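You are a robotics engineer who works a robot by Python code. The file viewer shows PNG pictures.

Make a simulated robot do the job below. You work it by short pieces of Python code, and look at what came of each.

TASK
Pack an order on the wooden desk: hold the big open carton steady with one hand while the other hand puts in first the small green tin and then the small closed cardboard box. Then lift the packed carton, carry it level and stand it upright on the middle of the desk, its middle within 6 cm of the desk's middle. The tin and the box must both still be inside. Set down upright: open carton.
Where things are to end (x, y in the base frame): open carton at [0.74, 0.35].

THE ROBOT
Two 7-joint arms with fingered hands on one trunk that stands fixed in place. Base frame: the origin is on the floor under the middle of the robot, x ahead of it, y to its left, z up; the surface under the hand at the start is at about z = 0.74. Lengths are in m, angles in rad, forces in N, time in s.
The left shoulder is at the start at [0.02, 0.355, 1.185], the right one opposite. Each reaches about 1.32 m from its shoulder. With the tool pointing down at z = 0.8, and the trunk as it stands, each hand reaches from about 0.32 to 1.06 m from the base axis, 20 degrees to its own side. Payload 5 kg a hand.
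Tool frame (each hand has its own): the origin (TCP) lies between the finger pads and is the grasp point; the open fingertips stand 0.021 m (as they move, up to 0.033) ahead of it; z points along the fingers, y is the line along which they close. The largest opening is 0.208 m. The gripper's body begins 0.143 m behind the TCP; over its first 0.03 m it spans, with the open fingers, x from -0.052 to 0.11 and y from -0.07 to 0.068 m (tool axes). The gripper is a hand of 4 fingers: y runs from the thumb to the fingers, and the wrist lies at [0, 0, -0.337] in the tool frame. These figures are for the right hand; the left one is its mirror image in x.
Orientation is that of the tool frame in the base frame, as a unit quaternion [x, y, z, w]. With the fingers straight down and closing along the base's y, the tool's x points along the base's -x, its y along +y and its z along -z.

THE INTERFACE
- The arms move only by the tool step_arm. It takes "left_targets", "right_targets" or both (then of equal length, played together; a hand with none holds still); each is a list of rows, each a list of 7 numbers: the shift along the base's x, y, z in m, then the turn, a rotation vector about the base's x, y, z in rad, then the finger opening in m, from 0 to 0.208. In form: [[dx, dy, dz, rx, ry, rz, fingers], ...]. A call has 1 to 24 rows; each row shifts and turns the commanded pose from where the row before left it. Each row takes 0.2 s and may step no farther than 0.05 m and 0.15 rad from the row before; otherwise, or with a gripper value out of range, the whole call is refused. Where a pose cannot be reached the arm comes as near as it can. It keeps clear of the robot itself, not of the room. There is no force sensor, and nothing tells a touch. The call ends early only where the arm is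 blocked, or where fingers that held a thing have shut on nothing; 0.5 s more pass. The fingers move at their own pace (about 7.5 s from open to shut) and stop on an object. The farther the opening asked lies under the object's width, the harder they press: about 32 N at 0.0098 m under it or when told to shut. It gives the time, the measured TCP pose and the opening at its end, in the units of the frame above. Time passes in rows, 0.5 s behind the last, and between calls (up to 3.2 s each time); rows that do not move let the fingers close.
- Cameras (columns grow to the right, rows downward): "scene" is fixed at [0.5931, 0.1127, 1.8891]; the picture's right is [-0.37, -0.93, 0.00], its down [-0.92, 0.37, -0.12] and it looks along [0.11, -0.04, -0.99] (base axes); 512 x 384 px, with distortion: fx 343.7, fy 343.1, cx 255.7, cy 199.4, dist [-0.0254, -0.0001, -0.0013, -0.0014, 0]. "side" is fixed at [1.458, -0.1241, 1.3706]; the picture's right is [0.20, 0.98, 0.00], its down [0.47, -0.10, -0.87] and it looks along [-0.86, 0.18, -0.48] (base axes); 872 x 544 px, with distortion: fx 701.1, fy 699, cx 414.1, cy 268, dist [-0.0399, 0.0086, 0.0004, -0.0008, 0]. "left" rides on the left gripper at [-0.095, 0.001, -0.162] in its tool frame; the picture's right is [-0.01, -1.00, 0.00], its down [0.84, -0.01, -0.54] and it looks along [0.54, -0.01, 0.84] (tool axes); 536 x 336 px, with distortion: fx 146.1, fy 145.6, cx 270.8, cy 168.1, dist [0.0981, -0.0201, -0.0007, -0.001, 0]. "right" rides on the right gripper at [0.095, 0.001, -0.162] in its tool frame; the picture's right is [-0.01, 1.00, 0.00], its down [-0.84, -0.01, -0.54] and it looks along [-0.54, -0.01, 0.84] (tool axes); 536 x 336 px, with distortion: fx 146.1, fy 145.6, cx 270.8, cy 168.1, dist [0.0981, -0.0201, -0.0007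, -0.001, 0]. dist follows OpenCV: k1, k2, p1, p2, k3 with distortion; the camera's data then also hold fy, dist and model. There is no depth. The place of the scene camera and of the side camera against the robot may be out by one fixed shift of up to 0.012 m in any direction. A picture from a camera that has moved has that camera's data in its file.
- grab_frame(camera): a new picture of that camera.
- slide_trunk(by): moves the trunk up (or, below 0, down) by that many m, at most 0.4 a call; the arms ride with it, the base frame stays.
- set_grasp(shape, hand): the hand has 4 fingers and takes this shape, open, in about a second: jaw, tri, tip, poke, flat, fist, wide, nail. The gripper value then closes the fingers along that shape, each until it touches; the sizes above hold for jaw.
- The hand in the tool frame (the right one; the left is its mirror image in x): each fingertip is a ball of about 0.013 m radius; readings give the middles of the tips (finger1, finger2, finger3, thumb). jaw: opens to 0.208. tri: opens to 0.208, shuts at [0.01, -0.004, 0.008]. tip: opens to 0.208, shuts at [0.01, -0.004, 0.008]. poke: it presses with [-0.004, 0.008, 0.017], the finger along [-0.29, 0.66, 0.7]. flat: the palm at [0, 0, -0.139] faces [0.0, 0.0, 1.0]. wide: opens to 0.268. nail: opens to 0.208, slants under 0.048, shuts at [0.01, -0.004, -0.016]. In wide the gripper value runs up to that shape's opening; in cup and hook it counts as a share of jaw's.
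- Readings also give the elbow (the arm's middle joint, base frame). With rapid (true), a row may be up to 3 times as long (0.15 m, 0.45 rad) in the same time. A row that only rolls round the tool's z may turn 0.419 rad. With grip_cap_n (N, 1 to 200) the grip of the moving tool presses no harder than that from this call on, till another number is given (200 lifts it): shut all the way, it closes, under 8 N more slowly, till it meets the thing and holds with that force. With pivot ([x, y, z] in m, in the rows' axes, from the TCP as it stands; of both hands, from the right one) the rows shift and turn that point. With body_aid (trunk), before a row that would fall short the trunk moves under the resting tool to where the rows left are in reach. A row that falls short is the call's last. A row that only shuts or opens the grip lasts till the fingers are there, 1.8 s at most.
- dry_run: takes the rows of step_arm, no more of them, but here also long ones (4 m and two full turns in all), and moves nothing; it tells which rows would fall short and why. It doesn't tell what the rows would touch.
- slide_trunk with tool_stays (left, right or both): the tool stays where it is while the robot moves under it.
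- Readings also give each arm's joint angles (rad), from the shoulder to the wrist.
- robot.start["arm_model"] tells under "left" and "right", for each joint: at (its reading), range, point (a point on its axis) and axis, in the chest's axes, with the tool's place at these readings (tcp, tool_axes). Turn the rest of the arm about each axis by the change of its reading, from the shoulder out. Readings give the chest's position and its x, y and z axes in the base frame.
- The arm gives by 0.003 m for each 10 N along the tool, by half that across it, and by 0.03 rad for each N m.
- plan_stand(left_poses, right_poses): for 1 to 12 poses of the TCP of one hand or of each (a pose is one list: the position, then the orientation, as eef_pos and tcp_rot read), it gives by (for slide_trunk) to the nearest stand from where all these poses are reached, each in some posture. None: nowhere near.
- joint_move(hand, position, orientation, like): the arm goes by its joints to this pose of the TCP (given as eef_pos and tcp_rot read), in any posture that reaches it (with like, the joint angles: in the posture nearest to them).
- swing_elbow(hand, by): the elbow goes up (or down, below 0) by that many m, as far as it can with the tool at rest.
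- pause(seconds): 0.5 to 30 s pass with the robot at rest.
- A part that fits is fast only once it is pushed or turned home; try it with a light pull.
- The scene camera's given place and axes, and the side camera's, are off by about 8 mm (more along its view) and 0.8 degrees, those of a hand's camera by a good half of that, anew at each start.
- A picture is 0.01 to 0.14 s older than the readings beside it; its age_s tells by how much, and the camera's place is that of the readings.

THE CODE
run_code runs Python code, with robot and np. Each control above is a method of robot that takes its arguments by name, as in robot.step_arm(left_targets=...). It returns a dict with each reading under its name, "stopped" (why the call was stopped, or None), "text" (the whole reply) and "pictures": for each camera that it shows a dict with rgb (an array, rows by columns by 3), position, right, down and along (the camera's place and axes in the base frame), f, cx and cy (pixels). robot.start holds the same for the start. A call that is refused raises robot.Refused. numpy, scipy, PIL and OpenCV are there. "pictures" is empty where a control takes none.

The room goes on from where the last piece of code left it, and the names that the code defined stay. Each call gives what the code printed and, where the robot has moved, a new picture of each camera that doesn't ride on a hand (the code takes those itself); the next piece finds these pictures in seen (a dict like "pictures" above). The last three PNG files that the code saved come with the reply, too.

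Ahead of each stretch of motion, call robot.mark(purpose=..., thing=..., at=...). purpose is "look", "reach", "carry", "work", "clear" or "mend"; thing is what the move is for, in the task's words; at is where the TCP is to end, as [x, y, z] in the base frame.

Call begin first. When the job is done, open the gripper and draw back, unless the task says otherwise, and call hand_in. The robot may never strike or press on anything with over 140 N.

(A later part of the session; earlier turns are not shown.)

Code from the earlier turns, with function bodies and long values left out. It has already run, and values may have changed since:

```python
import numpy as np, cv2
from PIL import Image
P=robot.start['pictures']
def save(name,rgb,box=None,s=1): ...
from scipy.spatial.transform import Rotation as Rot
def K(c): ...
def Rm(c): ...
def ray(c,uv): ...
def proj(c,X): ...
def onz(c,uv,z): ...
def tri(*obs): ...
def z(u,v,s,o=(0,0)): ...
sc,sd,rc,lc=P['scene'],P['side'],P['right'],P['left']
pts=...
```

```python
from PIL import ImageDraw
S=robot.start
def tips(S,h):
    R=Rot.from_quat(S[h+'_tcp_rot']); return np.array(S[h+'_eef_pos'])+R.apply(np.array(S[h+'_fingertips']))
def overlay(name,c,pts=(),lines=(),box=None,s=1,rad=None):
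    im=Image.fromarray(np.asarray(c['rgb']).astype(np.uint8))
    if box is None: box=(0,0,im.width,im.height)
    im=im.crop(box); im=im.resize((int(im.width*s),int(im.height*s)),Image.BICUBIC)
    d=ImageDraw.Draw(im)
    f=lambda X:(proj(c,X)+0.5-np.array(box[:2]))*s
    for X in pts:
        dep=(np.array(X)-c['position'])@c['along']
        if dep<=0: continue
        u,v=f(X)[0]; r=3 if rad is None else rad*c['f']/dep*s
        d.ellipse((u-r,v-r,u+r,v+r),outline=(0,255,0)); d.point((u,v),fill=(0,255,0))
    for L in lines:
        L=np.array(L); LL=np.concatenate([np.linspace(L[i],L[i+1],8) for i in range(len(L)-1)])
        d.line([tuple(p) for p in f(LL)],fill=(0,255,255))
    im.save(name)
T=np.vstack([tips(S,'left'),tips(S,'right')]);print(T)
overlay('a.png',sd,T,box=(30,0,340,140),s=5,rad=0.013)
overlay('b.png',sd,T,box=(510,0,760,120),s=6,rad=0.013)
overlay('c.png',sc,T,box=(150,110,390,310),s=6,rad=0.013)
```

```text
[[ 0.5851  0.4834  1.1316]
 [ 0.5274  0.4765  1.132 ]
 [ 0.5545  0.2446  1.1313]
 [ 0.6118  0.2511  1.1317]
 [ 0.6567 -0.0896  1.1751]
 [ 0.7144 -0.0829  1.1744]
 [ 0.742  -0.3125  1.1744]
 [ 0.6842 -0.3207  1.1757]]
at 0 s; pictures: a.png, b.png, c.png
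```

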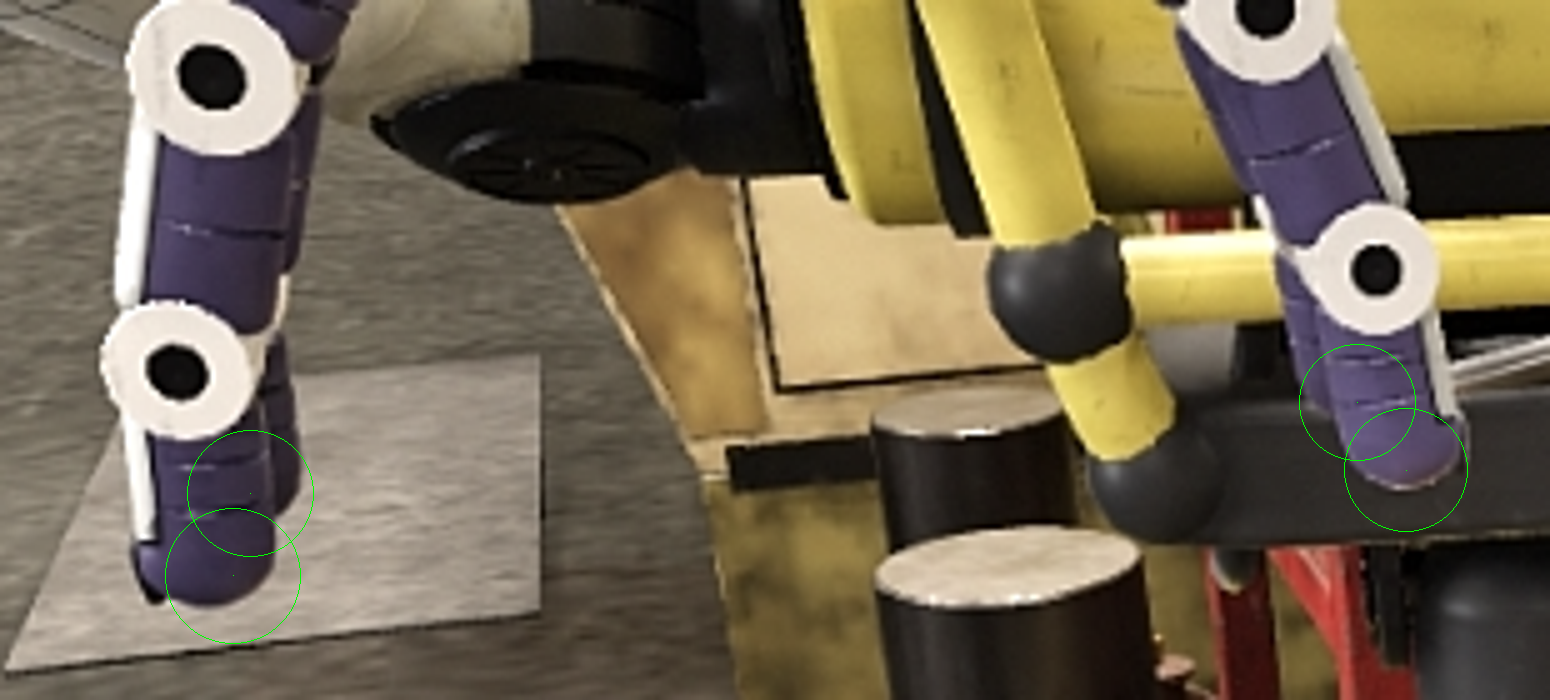

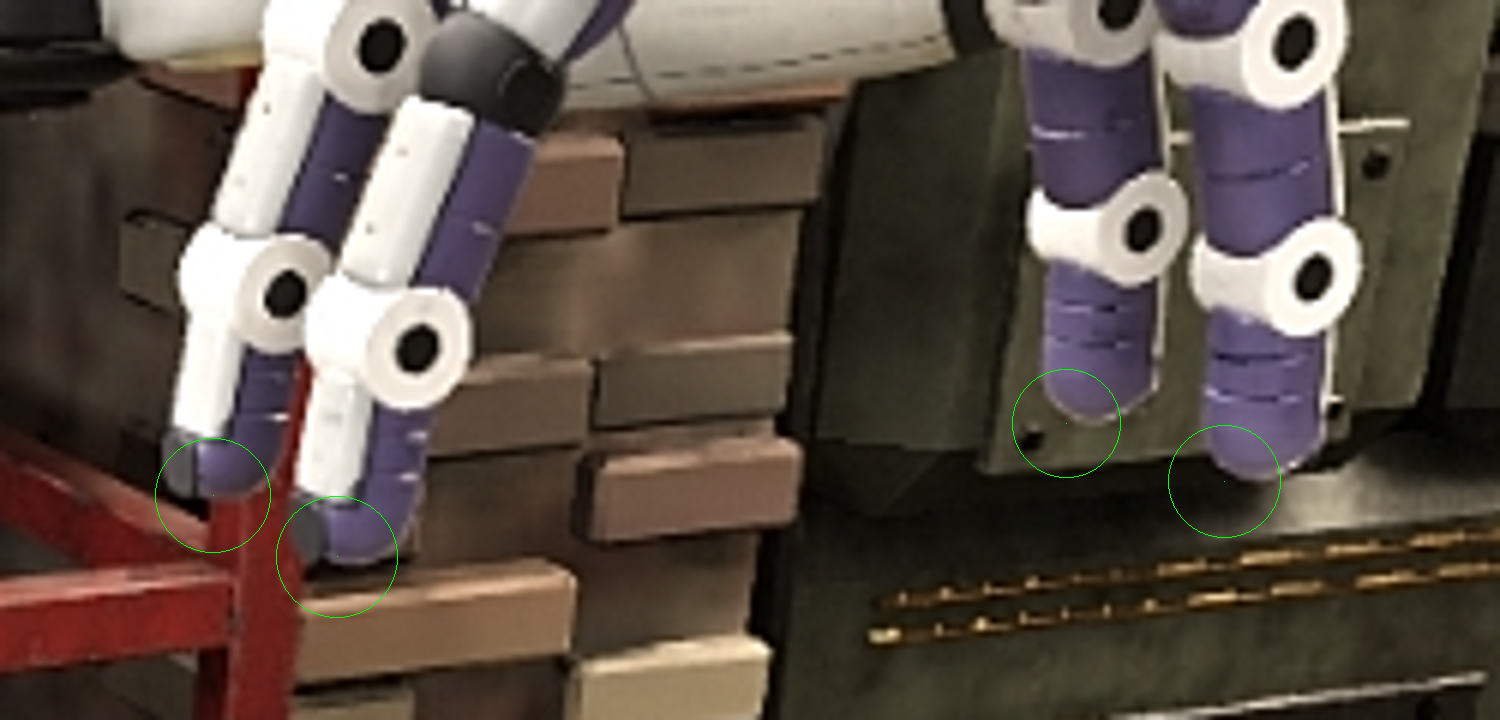

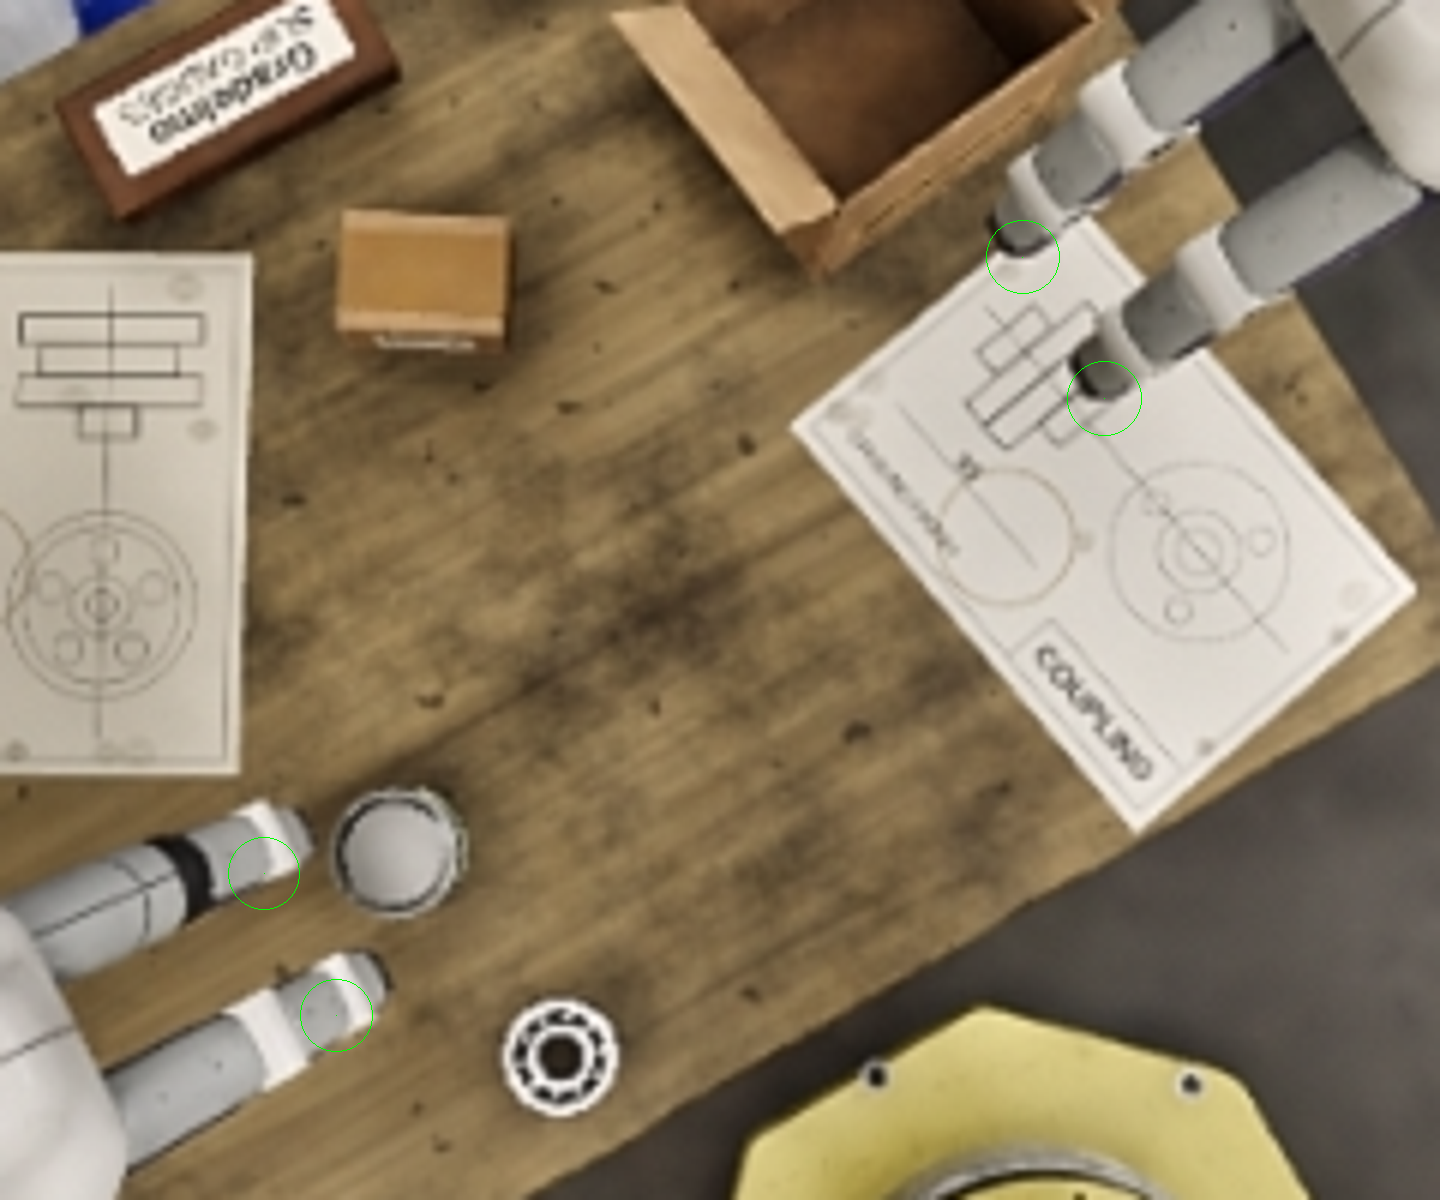

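```python
from scipy.optimize import least_squares
obs=[] # (cam key, pic, name, uv, sigma)
def O(cam,pic,name,uv,sg=0.7): obs.append((cam,pic,name,np.array(uv),sg))
for k,(a,b,c) in pts.items():
    O('scene',sc,k,z(*a,8,(190,50)));O('side',sd,k,z(*b,2),1.0)
for k,c in {'FR':(322,660),'NR':(268,368),'NL':(718,305),'FL':(730,607),'flapLF':(882,680),'flapLN':(886,352),'flapRF':(212,757),'flapRN':(112,458),'box FR':(995,424),'box NR':(1110,287),'box NL':(1268,404)}.items():
    O('right',rc,k,z(*c,10,(230,120)))
for k,a,b,l,r in [('pul1',(393,457),(1634,1053),None,None),('pul2',(577,457),(1243,1006),None,None),('pul3',(569,716),(1218,705),(857,203),(1240,326)),('pul4',(382,716),(1514,732),(657,49),(1349,403)),('desk',(1198,641),(298,679),(1355,437),(671,38)),('cou1',(1018,745),(598,624),None,(925,33)),('cou2',(1159,625),(338,696),(1349,409),(709,99)),('cou3',(846,542),None,(1239,159),(935,360)),('cou4',None,None,(1498,100),(783,393)),('tin',None,None,(915,299),(1260,253)),('bear',None,None,(912,412),(1283,79)),('NLb',(862,470),None,(1357,59),(892,410))]:
    if a:O('scene',sc,k,z(*a,3))
    if b:O('side',sd,k,z(*b,2),1.0)
    if l:O('left',lc,k,z(*l,3))
    if r:O('right',rc,k,z(*r,3))
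O('scene',sc,'tin',z(355,324,10,(180,220)));O('scene',sc,'bear',z(634,662,10,(180,220)))
O('side',sd,'tin',z(444,211,5,(460,260)),1.);O('side',sd,'bear',z(187,118,5,(460,260)),1.)
known={f'T{i}':T[i] for i in range(8)}
for i,uv in {6:(207,538),5:(1401,428)}.items(): O('side',sd,f'T{i}',z(*uv,5,(30,0)),1.5)
for i,uv in {2:(224,443),3:(355,505),1:(1101,367),0:(1262,422)}.items(): O('side',sd,f'T{i}',z(*uv,6,(510,0)),1.5)
for i,uv in {5:(1029,220),4:(1108,364),3:(278,840),2:(353,985)}.items(): O('scene',sc,f'T{i}',z(*uv,6,(150,110)),1.)
for i,uv in {0:(510,398),3:(1115,408),1:(559,520),2:(1063,524)}.items(): O('left',lc,f'T{i}',z(*uv,3),1.5)
for i,uv in {7:(512,425),4:(1112,424),6:(562,540),5:(1061,540)}.items(): O('right',rc,f'T{i}',z(*uv,3),1.5)
cams=['scene','side','left','right']
def corr(c,p):
    R=Rm(c); d=dict(c); d['position']=np.array(c['position'])+R.T@p[:3]
    R2=Rot.from_rotvec(p[3:]).as_matrix()@R
    d['right'],d['down'],d['along']=R2; return d
flat=['pul1','pul2','pul3','pul4','cou1','cou2','cou3','cou4','NLb']
def bundle():
    names=sorted({o[2] for o in obs if o[2] not in known})
    X0=[tri(*[(o[1],o[3]) for o in obs if o[2]==n])[0] for n in names]
    x0=np.r_[np.zeros(24),0.74,np.ravel(X0)]
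    def res(x):
        cp={c:x[6*i:6*i+6] for i,c in enumerate(cams)}
        X=dict(zip(names,x[25:].reshape(-1,3)));X.update(known)
        r=[(proj(corr(pic,cp[cam]),X[n])[0]-uv)/sg for cam,pic,n,uv,sg in obs]
        for c in cams:
            s=(0.01,0.012) if c in('scene','side') else (0.003,0.007)
            r+= [cp[c][:3]/s[0],cp[c][3:]/s[1]]
        r.append(np.array([(X[n][2]-x[24])/0.0007 for n in flat]))
        return np.concatenate(r)
    s=least_squares(res,x0,loss='soft_l1',x_scale=0.01)
    x=s.x; r=res(x)
    for o,e in zip(obs,r[:2*len(obs)].reshape(-1,2)):
        if np.linalg.norm(e)>1.7: print('res',o[0],o[2],e*o[4])
    return {c:x[6*i:6*i+6] for i,c in enumerate(cams)},dict(zip(names,x[25:].reshape(-1,3))),x[24]
CP,X,zd=bundle()
print(CP,zd)
for k,v in X.items():print(k,v)
n=np.linalg.norm
print(n(X['pul1']-X['pul2']),n(X['pul3']-X['pul2']),n(X['cou1']-X['cou2']),n(X['cou1']-X['cou3']))
```

```text
res scene FR [ 1.4551 -0.6564]
res right box NR [-0.1797  1.2328]
res right NLb [-1.5605 -0.2373]
res right T4 [-2.0994 -2.6984]
{'scene': array([ 0.0053,  0.0116, -0.0009,  0.0002,  0.0119, -0.0064]), 'side': array([ 0.0035,  0.0069,  0.0123,  0.0006,  0.0073, -0.0072]), 'left': array([-0.001 ,  0.0003,  0.0004,  0.0086,  0.0006, -0.0043]), 'right': array([-0.0016, -0.0027, -0.0001, -0.003 , -0.0082,  0.0021])} 0.7388901923100355
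FL [ 0.9419 -0.0429  0.8793]
FR [ 0.9828 -0.205   0.8781]
NL [ 0.8126 -0.077   0.8777]
NLb [ 0.8117 -0.0794  0.7391]
NR [ 0.8539 -0.2368  0.8779]
bear [0.4638 0.2192 0.7525]
box FL [0.9303 0.1574 0.8015]
box FR [0.8928 0.0751 0.8001]
box NL [0.8733 0.1843 0.7933]
box NR [0.8338 0.1028 0.791 ]
cou1 [ 0.4575 -0.1186  0.7388]
cou2 [ 0.521  -0.3189  0.7389]
cou3 [ 0.739  -0.0288  0.7388]
cou4 [ 0.8022 -0.2274  0.7388]
desk [ 0.4869 -0.3531  0.7379]
flapLF [ 0.931  -0.0033  0.9294]
flapLN [ 0.8006 -0.0366  0.9266]
flapRF [ 0.9944 -0.2448  0.9285]
flapRN [ 0.8643 -0.2784  0.9289]
pul1 [1.0248 0.4126 0.7389]
pul2 [0.946  0.2172 0.7389]
pul3 [0.6717 0.3298 0.7388]
pul4 [0.7511 0.5243 0.739 ]
tin [0.5976 0.2583 0.7912]
0.2107511166889896 0.29649692455965543 0.21009258209560022 0.29543470612046
at 0 s; pictures: none, as the robot has not moved
```

```python
obs=[o for o in obs if not(o[0]=='side' and o[2].startswith('box'))]
for k,uv in {'box FR':(152,975),'box FL':(559,1037),'box NR':(189,789),'box NL':(572,842)}.items(): O('side',sd,k,z(*uv,5,(460,260)),1.)
CP,X,zd=bundle()
for k in X:
    if k.startswith('box') or k in('tin','FL','FR','NL','NR'):print(k,X[k])
C=lambda cam,pic:corr(pic,CP[cam])
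sc_,sd_,lc_,rc_=C('scene',sc),C('side',sd),C('left',lc),C('right',rc)
print('box bottom',onz(sd_,z(143,1145,5,(460,260)),zd),onz(sd_,z(540,1213,5,(460,260)),zd))
print('box dims',n(X['box FL']-X['box FR']),n(X['box NL']-X['box NR']),n(X['box FL']-X['box NL']),n(X['box FR']-X['box NR']))
print('tin dia',n(onz(sd_,z(331,208,5,(460,260)),.791)-onz(sd_,z(559,218,5,(460,260)),.791)))
print('blue bottom',onz(sd_,z(1371,604,2),zd),onz(sd_,z(1590,769,2),zd))
print('paper corner',tri((sd_,z(1370,449,2)),(lc_,z(668,332,3))),tri((sd_,z(1701,624,2)),(sc_,z(264,637,3))))
print('slip',[onz(sc_,z(*p,3),zd+.02) for p in[(478,380),(617,308),(650,365),(510,437)]])
print('red',[onz(sc_,z(*p,3),zd+.02) for p in[(657,260),(843,160),(880,220),(694,323)]])
print('desk',[onz(sc_,z(*p,3),zd) for p in[(885,140),(1198,641),(155,537)]],onz(lc_,z(304,448,3),zd))
# finger joints in tool frame
def ontool(c,uv,S,h,x):
    R=Rot.from_quat(S[h+'_tcp_rot']);o,d=ray(c,uv);o=R.inv().apply(o-S[h+'_eef_pos']);d=R.inv().apply(d)
    return o+d*(x-o[0])/d[0]
for uv,x in [((207,538),-.029),((177,372),-.044),((212,77),-.046),((1401,428),-.029),((1377,270),-.044),((1265,10),-.046)]:
    print(ontool(sd_,z(*uv,5,(30,0)),S,'right',x))
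AM=S['arm_model'];chest=np.array(S['chest position'])
def fk(h,q,chest=chest):
    m=AM[h];R=np.eye(3);t=np.zeros(3);ps=[]
    for i in range(7):
        p=np.array(m['point'][i]);a=np.array(m['axis'][i]);a=a/n(a)
        ps.append(R@p+t+chest)
        Ri=Rot.from_rotvec(a*(q[i]-m['at'][i])).as_matrix()
        t=R@(p-Ri@p)+t;R=R@Ri
    return R@np.array(m['tcp'])+t+chest,R@np.array(m['tool_axes']).T,np.array(ps)
for q4 in(0.035,0.1,0.2,0.3,0.4,0.5,0.6,0.7):
    q=np.array(AM['left']['at']);q[3]=q4;ps=fk('left',q)[2];print(q4,n(ps[5]-ps[1]))
print(robot.plan_stand(left_poses=[[0.898,-0.14,0.80,-0.125,0.992,0,0]]))
```

```text
res scene FR [ 1.4352 -0.6436]
res right box NR [-0.1443  1.2662]
res right NLb [-1.5466 -0.2286]
res right T4 [-2.0361 -2.7045]
FL [ 0.9418 -0.0429  0.8792]
FR [ 0.9827 -0.205   0.8779]
NL [ 0.8125 -0.077   0.8776]
NR [ 0.8538 -0.2369  0.8778]
box FL [0.9323 0.1569 0.7939]
box FR [0.8947 0.075  0.7938]
box NL [0.8732 0.1842 0.7933]
box NR [0.8336 0.1027 0.7911]
tin [0.5975 0.2583 0.791 ]
box bottom [0.8933 0.0757 0.7387] [0.9323 0.1582 0.7387]
box dims 0.09004810952814597 0.09066592540461471 0.06513056464328183 0.06712477935723181
tin dia 0.06922437200056075
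blue bottom [0.5662 0.5174 0.7387] [0.8002 0.5525 0.7387]
paper corner (array([0.5565, 0.4934, 0.8807]), array([0.0009, 0.0009])) (array([0.8454, 0.5543, 0.8876]), array([0.0004, 0.0004]))
slip [array([1.0658, 0.2879, 0.7587]), array([1.0855, 0.1107, 0.7587]), array([1.008 , 0.1001, 0.7587]), array([0.9894, 0.2771, 0.7587])]
red [array([1.122 , 0.0473, 0.7587]), array([ 1.1544, -0.1979,  0.7587]), array([ 1.0699, -0.2091,  0.7587]), array([1.0354, 0.0355, 0.7587])]
desk [array([ 1.1692, -0.2594,  0.7387]), array([ 0.4867, -0.3528,  0.7387]), array([1.0413, 0.7006, 0.7387])] [0.3026 0.9984 0.7387]
[-0.029  -0.1161  0.009 ]
[-0.044  -0.112  -0.0259]
[-0.046  -0.0945 -0.0773]
[-0.029   0.116   0.0095]
[-0.044   0.1112 -0.0263]
[-0.046   0.0935 -0.0772]
0.035 0.9812142044191982
0.1 0.9825533966320928
0.2 0.9825904145900843
0.3 0.9801753686993374
0.4 0.9753143242673693
0.5 0.9680194905206705
0.6 0.9583091917537501
0.7 0.9462078241496091
{'stopped': None, 'text': 'by: None', 'by': None, 'pictures': {}}
at 0 s; pictures: scene, side
```

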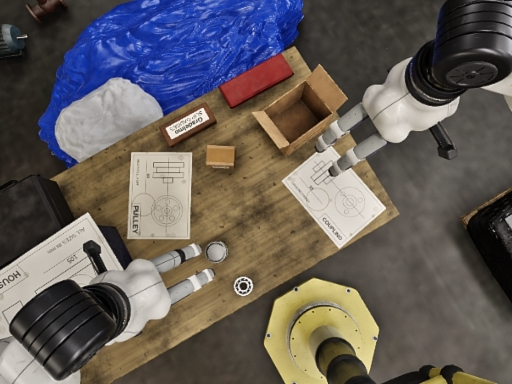

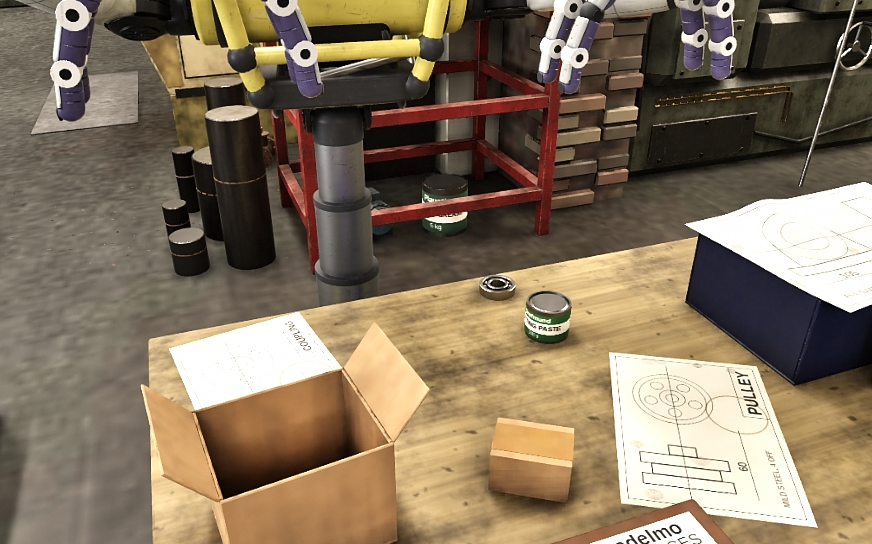

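```python
from scipy.spatial.transform import Slerp
cc=(X['FL']+X['FR']+X['NL']+X['NR'])/4
uu=(X['FL']+X['FR']-X['NL']-X['NR'])/2; vv=(X['FL']-X['FR']+X['NL']-X['NR'])/2
print(cc,n(uu),n(vv),np.degrees(np.arctan2(uu[1],uu[0])),np.degrees(np.arctan2(-vv[0],vv[1])))
yaw=np.radians(14.3);U=np.array([np.cos(yaw),np.sin(yaw),0]);V=np.array([-np.sin(yaw),np.cos(yaw),0]);Z=np.array([0,0,1.])
c0=np.array([cc[0],cc[1],zd])
Rdown=Rot.from_matrix(np.diag([-1.,1,-1]))
def Rl(yawdeg,a=0,b=0):  # a: wrist leans back (-u), b: wrist leans to +v
    return Rot.from_euler('z',yawdeg,degrees=True)*Rot.from_euler('x',-b,degrees=True)*Rot.from_euler('y',-a,degrees=True)*Rdown
def Rr(yawdeg,th): # camera on top
    return Rl(yawdeg,90-th)*Rot.from_euler('z',180,degrees=True)
cmd={h:[np.array(S[h+'_eef_pos']),Rot.from_quat(S[h+'_tcp_rot']),0.208] for h in('left','right')}
def rows(h,poses):
    p,R,_=cmd[h];out=[]
    for p2,R2,g in poses:
        out.append([*map(float,p2-p),*map(float,(R2*R.inv()).as_rotvec()),float(g)]);p,R=p2,R2
    return out
print(Rl(14.3,9,4).as_matrix())
tin=np.array([0.5975,0.2583,zd])
for a,b in[(8,3),(10,3),(12,0),(12,4)]:
    R=Rl(14.3,a,b);zt=R.apply([0,0,1])
    rim=c0+0.139*Z-0.01*U
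    ps=[(tin+.15*Z,R,.1),(tin+.05*Z,R,.1),(tin+.25*Z,R,.1),(rim+0.07*Z+0.015*U,R,.1),(rim+zt*0.087,R,.1)]
    print(a,b,[round(n(p-.337*zt-[.0206,.355,1.185]),3) for p,_,_ in ps]);print(robot.dry_run(left_targets=rows('left',ps))['text'])
Rg=Rr(14.3,15);pg=c0+(-0.0665+0.014)*U+0.08*Z
rv=(Rg*cmd['right'][1].inv()).as_rotvec();print(rv,n(rv))
for rv_ in(rv,rv/n(rv)*(n(rv)-2*np.pi)):
    ps=[(cmd['right'][0]*(1-t)+t*(pg-0.08*U+0.02*Z),Rot.from_rotvec(rv_*t)*cmd['right'][1],.208) for t in np.linspace(0,1,13)[1:]]+[(pg,Rg,.208),(pg+.06*Z,Rg,.208),(pg+.06*Z+[.74-c0[0],.35-c0[1],0],Rg,.208),(pg+[.74-c0[0],.35-c0[1],0],Rg,.208)]
    r=robot.dry_run(right_targets=rows('right',ps));print(r)
```

```text
[ 0.8977 -0.1404  0.8781] 0.1332770241332112 0.166162484318371 14.338916437041094 14.329657952213084
[[-0.9544 -0.2464  0.1686]
 [-0.2545  0.9667 -0.0281]
 [-0.1561 -0.0698 -0.9853]]
8 3 [np.float64(0.536), np.float64(0.539), np.float64(0.552), np.float64(0.97), np.float64(0.968)]
left hand would fall short: row 4, 5 (row 4: the arm would meet the other arm; short by 0.012 m and 0.0 rad; no clear posture reaches the last pose from here; it does with the tool turned by [-0.244, -0.07, -0.035] rad about the base axes; with body_aid the robot looks for a place from which the rows are in reach)
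left fingertips at the last pose, as now bent (base frame): [[0.901, -0.024, 0.781], [0.845, -0.039, 0.773], [0.903, -0.265, 0.786], [0.958, -0.251, 0.794]]
10 3 [np.float64(0.526), np.float64(0.528), np.float64(0.542), np.float64(0.962), np.float64(0.962)]
left hand would fall short: row 4, 5 (row 4: the arm would meet the other arm; short by 0.012 m and 0.0 rad; the last pose is in reach with the trunk moved by -0.2 m; with body_aid the robot looks for a place from which the rows are in reach)
left fingertips at the last pose, as now bent (base frame): [[0.904, -0.023, 0.783], [0.849, -0.038, 0.773], [0.906, -0.264, 0.786], [0.961, -0.25, 0.796]]
12 0 [np.float64(0.523), np.float64(0.526), np.float64(0.538), np.float64(0.966), np.float64(0.966)]
left hand would fall short: row 4, 5 (row 4: the arm would meet the other arm; short by 0.032 m and 0.0 rad; no clear posture reaches the last pose from here; it does with the tool turned by [-0.244, -0.07, -0.052] rad about the base axes; with body_aid the robot looks for a place from which the rows are in reach)
left fingertips at the last pose, as now bent (base frame): [[0.906, -0.018, 0.79], [0.851, -0.032, 0.778], [0.908, -0.259, 0.779], [0.963, -0.245, 0.791]]
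12 4 [np.float64(0.513), np.float64(0.516), np.float64(0.529), np.float64(0.949), np.float64(0.953)]
left hand would fall short: row 4, 5 (row 4: the arm would meet the other arm; short by 0.008 m and 0.0 rad; the last pose is in reach with the trunk moved by 0.05 m; with body_aid the robot looks for a place from which the rows are in reach)
left fingertips at the last pose, as now bent (base frame): [[0.907, -0.024, 0.783], [0.852, -0.039, 0.771], [0.91, -0.265, 0.787], [0.964, -0.25, 0.799]]
[ 1.8192  0.3345 -2.4051] 3.0341415497369604
{'stopped': None, 'text': 'every row is in reach\nright fingertips at the last pose, as now bent (base frame): [[0.735, 0.228, 0.845], [0.72, 0.224, 0.789], [0.663, 0.449, 0.789], [0.676, 0.454, 0.846]]', 'every row is in reach': '', 'right fingertips at the last pose, as now bent (base frame)': [[0.735, 0.228, 0.845], [0.72, 0.224, 0.789], [0.663, 0.449, 0.789], [0.676, 0.454, 0.846]], 'pictures': {}}
{'stopped': None, 'text': 'right hand would fall short: row 11, 12, 13, 14, 15, 16 (row 11: joint 3, 5 at its end (1 is at the shoulder); short by 0.018 m and 0.175 rad; another posture of the arm reaches the last pose; with body_aid the robot looks for a place from which the rows are in reach)\nright fingertips at the last pose, as now bent (base frame): [[0.735, 0.228, 0.845], [0.72, 0.224, 0.789], [0.663, 0.449, 0.789], [0.676, 0.454, 0.846]]', 'right hand would fall short': 'row 11, 12, 13, 14, 15, 16 (row 11: joint 3, 5 at its end (1 is at the shoulder); short by 0.018 m and 0.175 rad; another posture of the arm reaches the last pose; with body_aid the robot looks for a place from which the rows are in reach)', 'right fingertips at the last pose, as now bent (base frame)': [[0.735, 0.228, 0.845], [0.72, 0.224, 0.789], [0.663, 0.449, 0.789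], [0.676, 0.454, 0.846]], 'pictures': {}}
at 0 s; pictures: scene, side
```

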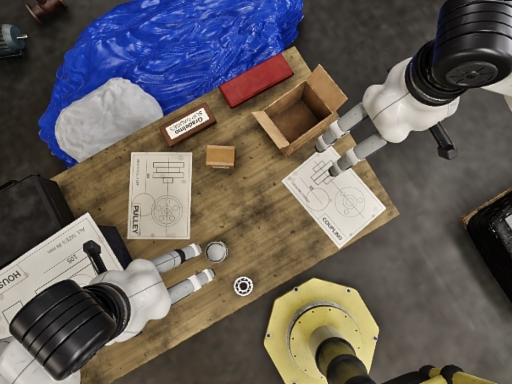

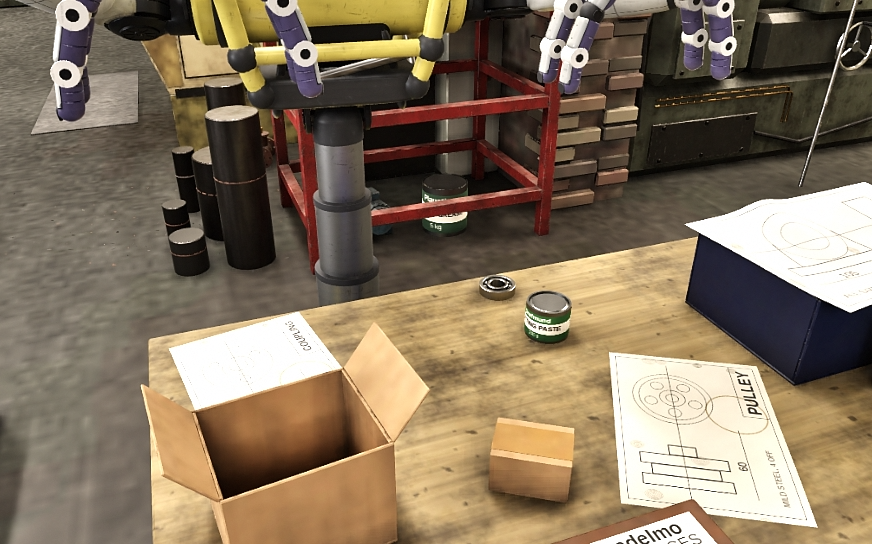

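```python
def handpts(h,g):
    yt=g/2+.013; zt=0.020-0.012*((yt-.065)/.052)**2
    f=(yt-.013)/.104
    ch=np.array([[yt,zt,.013],[.02+f*.0915,zt-.035,.015],[.045+f*.049,zt-.086,.017],[.052,-.139,.022]])
    out=[]
    for i in range(3):
        for t in np.linspace(0,1,5):
            y,z_,r=ch[i]*(1-t)+ch[i+1]*t
            out+=[[sx*.029,sy*y,z_,r] for sx in(1,-1) for sy in(1,-1)]
    s=1 if h=='right' else -1
    out+=[[sx*.02,sy*.035,-.175,.037] for sx in(1,-1) for sy in(1,-1)]+[[0,0,-.23,.06],[0,0,-.28,.065],[0,0,-.337,.08],[s*.103,0,-.172,.025]]
    return np.array(out)
def cartonpts(c0,U,V):
    o=[]
    for t in np.linspace(-1,1,23):
        for h in np.linspace(0,.139,19):
            o+=[c0+s*.0665*U+t*.083*V+h*Z for s in(1,-1)]+[c0+t*.0665*U+s*.083*V+h*Z for s in(1,-1)]
        for k in np.linspace(0,1,9): o+=[c0+t*.0665*U+s*(.083+.041*k)*V+(.139+.05*k)*Z for s in(1,-1)]
    return np.array(o)
from scipy.spatial import cKDTree
def clear(h,poses,cloud):
    tr=cKDTree(cloud);o=[]
    for p,R,g in poses:
        H=handpts(h,g);W=p+R.apply(H[:,:3]);o.append([(tr.query(W)[0]-H[:,3]).min(),(W[:,2]-H[:,3]).min()-zd])
    return np.array(o)
def prof(N,a=3,b=3):
    w=np.ones(N)
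    for i in range(a): w[i]=min(w[i],(i+1)/(a+1))
    for i in range(b): w[N-1-i]=min(w[N-1-i],(i+1)/(b+1))
    return np.cumsum(w)/w.sum()
def bez(cp,t):
    cp=[np.array(c,float) for c in cp]
    while len(cp)>1: cp=[a*(1-t)+b*t for a,b in zip(cp[:-1],cp[1:])]
    return cp[0]
def curve(h,cp,R1,g,N,a=2,b=3,rot=(0,1)):
    p0,R0,_=cmd[h];ts=np.linspace(0,1,300);B=np.array([bez([p0]+list(cp),t) for t in ts])
    s=np.r_[0,np.cumsum(n(np.diff(B,axis=0),axis=1))];s=s/s[-1] if s[-1]>0 else ts
    rv=(R1*R0.inv()).as_rotvec()
    return [(np.array([np.interp(k,s,B[:,i]) for i in range(3)]),Rot.from_rotvec(rv*np.clip((k-rot[0])/(rot[1]-rot[0]),0,1))*R0,g) for k in prof(N,a,b)]
def chk(r):
    r=np.array(r);return n(r[:,:3],axis=1).max(),n(r[:,3:6],axis=1).max()
ztr=Rg.apply([0,0,1])
pre=pg-0.075*ztr
PR=curve('right',[pre-0.09*ztr+0.06*Z,pre],Rg,.208,24,2,3)
print(chk(rows('right',PR)));print(clear('right',PR,cartonpts(c0,U,V)).T)
RT=Rl(14.3,10,3)
ztl=RT.apply([0,0,1])
gt=tin+0.03*Z-0.017*ztl
PL=curve('left',[gt+0.24*Z,gt+0.12*Z],RT,.11,24,3,4)
print(chk(rows('left',PL)))
print(robot.dry_run(left_targets=rows('left',PL),right_targets=rows('right',PR))['text'])
print(np.array([p-.337*R.apply([0,0,1]) for p,R,g in PR[::3]]))
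print(tri((sc_,z(1381,660,3)),(lc_,z(1377,420,3))),onz(sc_,z(1381,660,3),0.1))
```

```text
(np.float64(0.01692717479415139), np.float64(0.14112286277846356))
[[0.2502 0.2433 0.2333 0.223  0.2143 0.2067 0.1995 0.1934 0.1887 0.184  0.1611 0.1375 0.1135 0.0897 0.0668 0.047  0.0337 0.0304 0.0372 0.0279 0.0285 0.0345
  0.0398 0.042 ]
 [0.4147 0.3966 0.3695 0.3427 0.3163 0.2906 0.2657 0.2418 0.2191 0.1976 0.1776 0.159  0.1419 0.1263 0.1123 0.0999 0.089  0.0797 0.0719 0.0655 0.0607 0.058
  0.0568 0.0563]]
(np.float64(0.012916355190397386), np.float64(0.011156593473297345))
right hand would fall short: row 14 (row 14: joint 3, 7 at its end (1 is at the shoulder); short by 0.01 m and 0.105 rad; another posture of the arm reaches the last pose; with body_aid the robot looks for a place from which the rows are in reach)
left fingertips at the last pose, as now bent (base frame): [[0.595, 0.379, 0.896], [0.539, 0.364, 0.886], [0.596, 0.138, 0.899], [0.652, 0.152, 0.909]]
right fingertips at the last pose, as now bent (base frame): [[0.822, -0.28, 0.864], [0.807, -0.283, 0.808], [0.75, -0.058, 0.808], [0.763, -0.054, 0.865]]
[[ 0.7005 -0.2106  1.5147]
 [ 0.6998 -0.285   1.4587]
 [ 0.674  -0.3584  1.3768]
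 [ 0.6272 -0.408   1.2804]
 [ 0.569  -0.4244  1.1779]
 [ 0.5125 -0.4037  1.0791]
 [ 0.4716 -0.3485  0.9941]
 [ 0.4593 -0.2745  0.9366]]
(array([ 0.3981, -0.6742,  0.4989]), array([0.0485, 0.0485])) [ 0.2832 -0.8949  0.1   ]
at 0 s; pictures: scene, side
```

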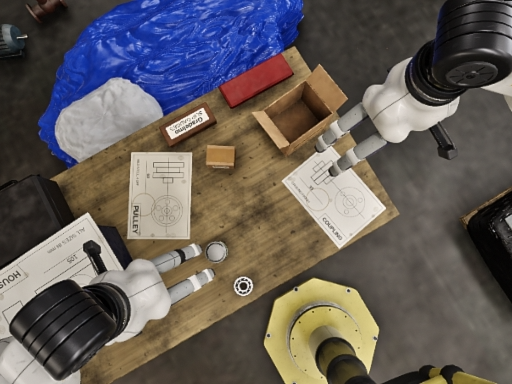

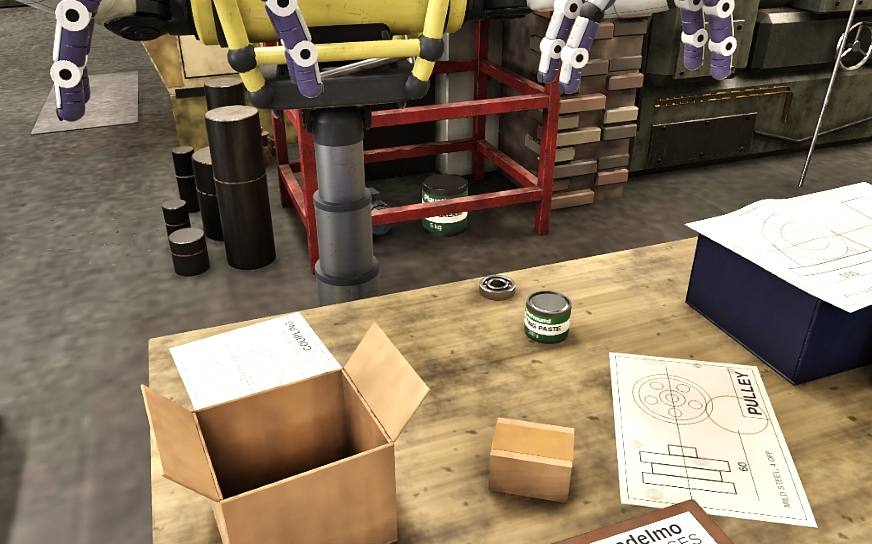

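```python
def ik(h,p,R,q0,it=30,chest=chest):
    q=np.array(q0,float)
    for _ in range(it):
        p0,R0,_=fk(h,q,chest);e=np.r_[p-p0,(R*Rot.from_matrix(R0).inv()).as_rotvec()]
        if n(e)<1e-5:break
        J=np.zeros((6,7))
        for i in range(7):
            d=q.copy();d[i]+=1e-5;p1,R1,_=fk(h,d,chest);J[:,i]=np.r_[p1-p0,(Rot.from_matrix(R1)*Rot.from_matrix(R0).inv()).as_rotvec()]/1e-5
        dq=J.T@np.linalg.solve(J@J.T+1e-5*np.eye(6),e);q+=dq*min(1,0.3/n(dq))
    return q
def trace(h,poses,q,every=3):
    for i,(p,R,g) in enumerate(poses):
        q=ik(h,p,R,q)
        if i%every==0 or i==len(poses)-1:print(i,q.round(2),fk(h,q)[2][3].round(2))
    return q
print('slerp');trace('right',PR,S['right_joint angles'])
def swingtwist(R0,R1,sign):
    z0,z1=R0.apply([0,0,1]),R1.apply([0,0,1]);ax=np.cross(z0,z1);sw=ax/n(ax)*np.arctan2(n(ax),z0@z1)
    tw=((Rot.from_rotvec(sw)*R0).inv()*R1).as_rotvec()[2]
    if tw*sign<0: tw+=sign*2*np.pi
    return lambda k:Rot.from_rotvec(sw*k)*R0*Rot.from_rotvec([0,0,tw*k])
f=swingtwist(cmd['right'][1],Rg,-1)
PR2=[(p,f(k),g) for (p,_,g),k in zip(PR,prof(24,1,1))]
print('swing-twist',chk(rows('right',PR2)));q=trace('right',PR2,S['right_joint angles'])
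print(robot.dry_run(right_targets=rows('right',PR2))['text'])
D=np.array([.74-c0[0],.35-c0[1],0])
tail=[(pg,Rg,.208),(pg+.06*Z,Rg,.208)]+[(pg+.06*Z+D*t,Rg,.208) for t in(.25,.5,.75,1)]+[(pg+D,Rg,.208)]
trace('right',tail,q,1)
print(robot.dry_run(right_targets=rows('right',PR2[1::2]+tail))['text'])
print(clear('right',PR2,cartonpts(c0,U,V)).T)
```

```text
slerp
0 [ 2.08  0.52 -1.66  1.5  -1.12  1.75  2.5 ] [ 0.42 -0.58  1.41]
3 [ 2.01  0.67 -1.65  1.6  -1.07  1.54  2.76] [ 0.41 -0.64  1.36]
6 [ 1.92  0.84 -1.65  1.76 -1.07  1.25  3.05] [ 0.37 -0.71  1.31]
9 [ 1.83  1.   -1.7   1.94 -1.16  0.9   3.37] [ 0.32 -0.76  1.26]
12 [ 1.76  1.1  -1.81  2.1  -1.47  0.52  3.87] [ 0.28 -0.79  1.23]
15 [ 1.43  1.13 -1.65  2.22 -2.44  0.43  4.94] [ 0.27 -0.8   1.15]
18 [ 0.95  1.02 -1.31  2.25 -3.07  0.69  5.6 ] [ 0.27 -0.77  1.02]
21 [ 0.72  0.83 -1.18  2.2  -3.35  0.98  5.92] [ 0.27 -0.71  0.92]
23 [ 0.68  0.77 -1.16  2.18 -3.41  1.05  5.98] [ 0.28 -0.69  0.89]
swing-twist (np.float64(0.01692717479415139), np.float64(0.1534096562305633))
0 [ 2.08  0.52 -1.65  1.52 -1.15  1.75  2.41] [ 0.42 -0.58  1.41]
3 [ 2.03  0.62 -1.62  1.74 -1.32  1.6   2.09] [ 0.41 -0.62  1.38]
6 [ 1.98  0.71 -1.63  1.95 -1.52  1.45  1.78] [ 0.4  -0.66  1.34]
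9 [ 1.92  0.77 -1.68  2.12 -1.77  1.32  1.5 ] [ 0.39 -0.69  1.32]
12 [ 1.87  0.81 -1.79  2.24 -2.1   1.21  1.25] [ 0.38 -0.7   1.29]
15 [ 1.81  0.81 -1.93  2.31 -2.49  1.15  1.04] [ 0.39 -0.7   1.26]
18 [ 1.75  0.76 -2.09  2.3  -2.9   1.15  0.86] [ 0.41 -0.69  1.23]
21 [ 1.69  0.67 -2.25  2.22 -3.26  1.21  0.67] [ 0.44 -0.65  1.21]
23 [ 1.68  0.62 -2.33  2.18 -3.39  1.27  0.57] [ 0.45 -0.63  1.21]
right hand would fall short: row 20, 21, 22, 23, 24 (row 20: joint 5 at its end (1 is at the shoulder); short by 0.018 m and 0.157 rad; another posture of the arm reaches the last pose; with body_aid the robot looks for a place from which the rows are in reach)
right fingertips at the last pose, as now bent (base frame): [[0.822, -0.28, 0.864], [0.807, -0.283, 0.808], [0.75, -0.058, 0.808], [0.763, -0.054, 0.865]]
0 [ 1.66  0.55 -2.3   2.   -3.37  1.16  0.6 ] [ 0.47 -0.6   1.2 ]
1 [ 1.75  0.58 -2.28  2.06 -3.28  1.14  0.56] [ 0.46 -0.61  1.24]
2 [ 1.69  0.36 -2.19  2.05 -3.15  1.33  0.53] [ 0.51 -0.51  1.22]
3 [ 1.64  0.13 -2.11  1.96 -3.05  1.47  0.5 ] [ 0.53 -0.39  1.2 ]
4 [ 1.58 -0.1  -2.03  1.81 -2.96  1.55  0.46] [ 0.52 -0.27  1.18]
5 [ 1.53 -0.32 -1.98  1.59 -2.91  1.57  0.41] [ 0.49 -0.16  1.15]
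6 [ 1.46 -0.35 -2.06  1.53 -2.96  1.55  0.46] [ 0.48 -0.15  1.11]
right hand would fall short: row 10, 11, 12, 13, 14, 15, 16, 17, 18, 19 (row 10: joint 5 at its end (1 is at the shoulder); short by 0.019 m and 0.157 rad; another posture of the arm reaches the last pose; with body_aid the robot looks for a place from which the rows are in reach)
right fingertips at the last pose, as now bent (base frame): [[0.734, 0.229, 0.845], [0.719, 0.225, 0.789], [0.662, 0.45, 0.789], [0.676, 0.454, 0.845]]
[[0.2523 0.2426 0.2251 0.2104 0.1986 0.1878 0.174  0.1632 0.1553 0.1503 0.1481 0.1484 0.1423 0.1218 0.1016 0.0824 0.0657 0.0544 0.0508 0.0417 0.0299 0.0297
  0.0376 0.042 ]
 [0.4171 0.4037 0.3824 0.3596 0.3356 0.3108 0.2854 0.2601 0.2353 0.2113 0.1887 0.1677 0.1461 0.1237 0.1035 0.0856 0.0705 0.0582 0.0489 0.0428 0.0397 0.0429
  0.0514 0.0563]]
at 0 s; pictures: scene, side
```

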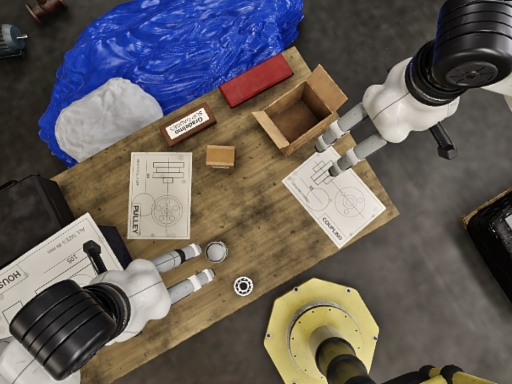

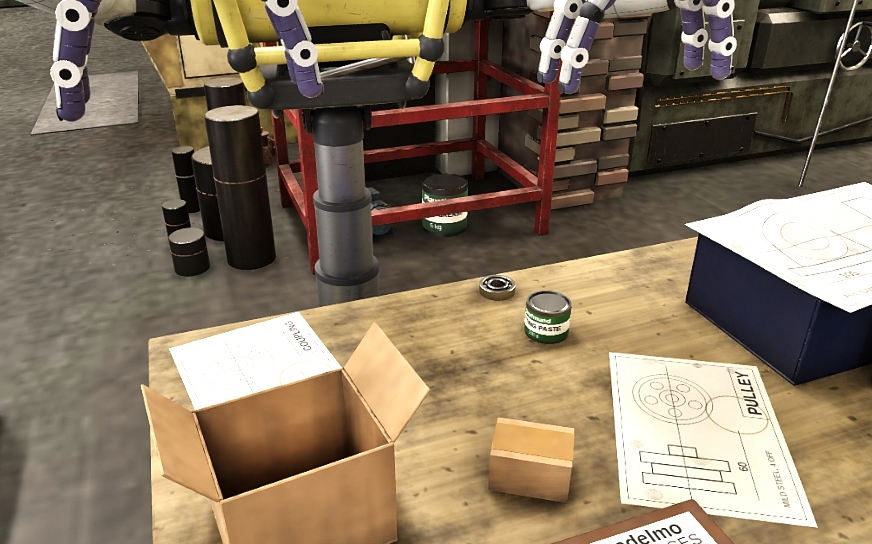

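```python
Rg=Rl(14.3,90-22);ztr=Rg.apply([0,0,1]);pg=c0+(-0.0665+0.014)*U+0.082*Z
pre=pg-0.075*ztr
q0=np.array(S['right_joint angles'])
qe=ik('right',pre,Rg,[1.3,0.8,-1.8,2.2,-0.3,-1.1,0.2]);print(qe,fk('right',qe)[2][3])
def viajoints(h,q0,qe,Pp,ks,kw=None):
    out=[];qs=[]
    for i,(p,k) in enumerate(zip(Pp,ks)):
        qn=q0+(qe-q0)*k
        s=least_squares(lambda x:np.r_[(fk(h,np.r_[x,qn[4:]])[0]-p)*300,x-qn[:4]],qn[:4])
        q=np.r_[s.x,qn[4:]];qs.append(q);out.append((p,Rot.from_matrix(fk(h,q)[1]),.208))
    return out,np.array(qs)
Pp=[p for p,_,_ in curve('right',[pre-0.07*ztr+0.10*Z+0.08*V,pre],Rg,.208,24,2,3)]
PR3,qs=viajoints('right',q0,qe,Pp,prof(24,2,3));PR3[-1]=(pre,Rg,.208)
for (p,R,g),q in list(zip(PR3,qs))[::2]:print(p.round(2),R.apply([0,0,1]).round(2),q.round(2),fk('right',q)[2][3].round(2))
print(chk(rows('right',PR3)));print(clear('right',PR3,cartonpts(c0,U,V)).T)
print(robot.dry_run(left_targets=rows('left',PL),right_targets=rows('right',PR3))['text'])
tail=[(pg,Rg,.208),(pg+.06*Z,Rg,.208)]+[(pg+.06*Z+D*t,Rg,.208) for t in(.25,.5,.75,1)]+[(pg+D,Rg,.208)]
trace('right',tail,qe,1)
print(robot.dry_run(right_targets=rows('right',PR3[1::2]+tail))['text'])
R0=cmd['right'][1];p0=cmd['right'][0]
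overlay('a.png',sc_,[p0+R0.apply(v) for v in[(.095,0,-.162),(.11,0,-.173),(.125,0,-.18),(0,0,-.337)]],box=(340,0,512,180),s=6)
```

```text
[ 1.3607  0.7992 -1.8237  2.1968 -0.0419 -1.1538  0.0928] [ 0.3915 -0.6958  1.0961]
[ 0.7  -0.2   1.18] [ 0.    0.04 -1.  ] [ 2.09  0.53 -1.67  1.5  -1.11  1.73  2.42] [ 0.42 -0.58  1.41]
[ 0.7  -0.19  1.15] [ 0.02  0.27 -0.96] [ 2.07  0.66 -1.7   1.6  -1.03  1.5   2.24] [ 0.4  -0.64  1.38]
[ 0.7  -0.18  1.12] [ 0.04  0.53 -0.85] [ 2.01  0.8  -1.74  1.7  -0.93  1.23  2.02] [ 0.37 -0.7   1.34]
[ 0.7  -0.17  1.09] [ 0.09  0.72 -0.69] [ 1.93  0.92 -1.77  1.8  -0.83  0.96  1.8 ] [ 0.34 -0.74  1.3 ]
[ 0.71 -0.16  1.06] [ 0.18  0.84 -0.52] [ 1.83  1.02 -1.81  1.89 -0.72  0.68  1.58] [ 0.31 -0.77  1.25]
[ 0.71 -0.15  1.02] [ 0.3   0.88 -0.37] [ 1.73  1.08 -1.84  1.98 -0.62  0.41  1.36] [ 0.29 -0.79  1.22]
[ 0.72 -0.15  0.99] [ 0.43  0.86 -0.28] [ 1.64  1.1  -1.87  2.07 -0.52  0.14  1.14] [ 0.28 -0.79  1.19]
[ 0.73 -0.15  0.96] [ 0.57  0.79 -0.23] [ 1.56  1.09 -1.88  2.14 -0.42 -0.13  0.92] [ 0.29 -0.79  1.17]
[ 0.74 -0.15  0.93] [ 0.7   0.68 -0.24] [ 1.49  1.05 -1.88  2.19 -0.32 -0.41  0.7 ] [ 0.3  -0.78  1.15]
[ 0.75 -0.15  0.9 ] [ 0.8   0.54 -0.28] [ 1.43  0.98 -1.87  2.22 -0.22 -0.68  0.48] [ 0.33 -0.76  1.13]
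[ 0.77 -0.16  0.87] [ 0.87  0.37 -0.33] [ 1.39  0.88 -1.85  2.22 -0.12 -0.95  0.26] [ 0.36 -0.73  1.11]
[ 0.78 -0.17  0.85] [ 0.89  0.25 -0.37] [ 1.37  0.81 -1.83  2.2  -0.05 -1.12  0.12] [ 0.39 -0.7   1.1 ]
(np.float64(0.016782701448216523), np.float64(0.16191104842743861))
[[0.2549 0.2333 0.2031 0.1764 0.1538 0.1357 0.1219 0.1117 0.1038 0.0947 0.0798 0.0661 0.0534 0.0424 0.0331 0.0263 0.0222 0.021  0.0216 0.0247 0.0291 0.0321
  0.0338 0.0345]
 [0.4133 0.3919 0.3603 0.3298 0.301  0.2743 0.25   0.2279 0.2079 0.1895 0.1726 0.1568 0.1419 0.1279 0.1149 0.103  0.0924 0.0834 0.0761 0.0709 0.0666 0.0598
  0.0558 0.054 ]]
every row is in reach
left fingertips at the last pose, as now bent (base frame): [[0.595, 0.379, 0.896], [0.539, 0.364, 0.886], [0.596, 0.138, 0.899], [0.652, 0.152, 0.909]]
right fingertips at the last pose, as now bent (base frame): [[0.749, -0.059, 0.819], [0.77, -0.054, 0.873], [0.827, -0.279, 0.873], [0.806, -0.285, 0.819]]
0 [ 1.35  0.72 -1.82  2.01 -0.04 -1.05  0.11] [ 0.42 -0.66  1.09]
1 [ 1.43  0.74 -1.79  2.07  0.07 -1.07  0.05] [ 0.42 -0.67  1.12]
2 [ 1.4   0.5  -1.77  2.05  0.09 -1.29  0.08] [ 0.48 -0.57  1.1 ]
3 [ 1.37  0.26 -1.75  1.97  0.11 -1.45  0.1 ] [ 0.51 -0.45  1.08]
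4 [ 1.34  0.01 -1.73  1.82  0.12 -1.55  0.1 ] [ 0.52 -0.32  1.06]
5 [ 1.31 -0.24 -1.73  1.6   0.13 -1.58  0.09] [ 0.49 -0.2   1.06]
6 [ 1.25 -0.25 -1.79  1.54  0.08 -1.54  0.14] [ 0.48 -0.2   1.03]
right hand would fall short: row 18 (row 18: the arm would meet the robot's body; short by 0.01 m and 0.0 rad; another posture of the arm reaches the last pose; with body_aid the robot looks for a place from which the rows are in reach)
right fingertips at the last pose, as now bent (base frame): [[0.659, 0.449, 0.791], [0.68, 0.454, 0.845], [0.737, 0.229, 0.845], [0.715, 0.223, 0.791]]
at 0 s; pictures: scene, side, a.png
```

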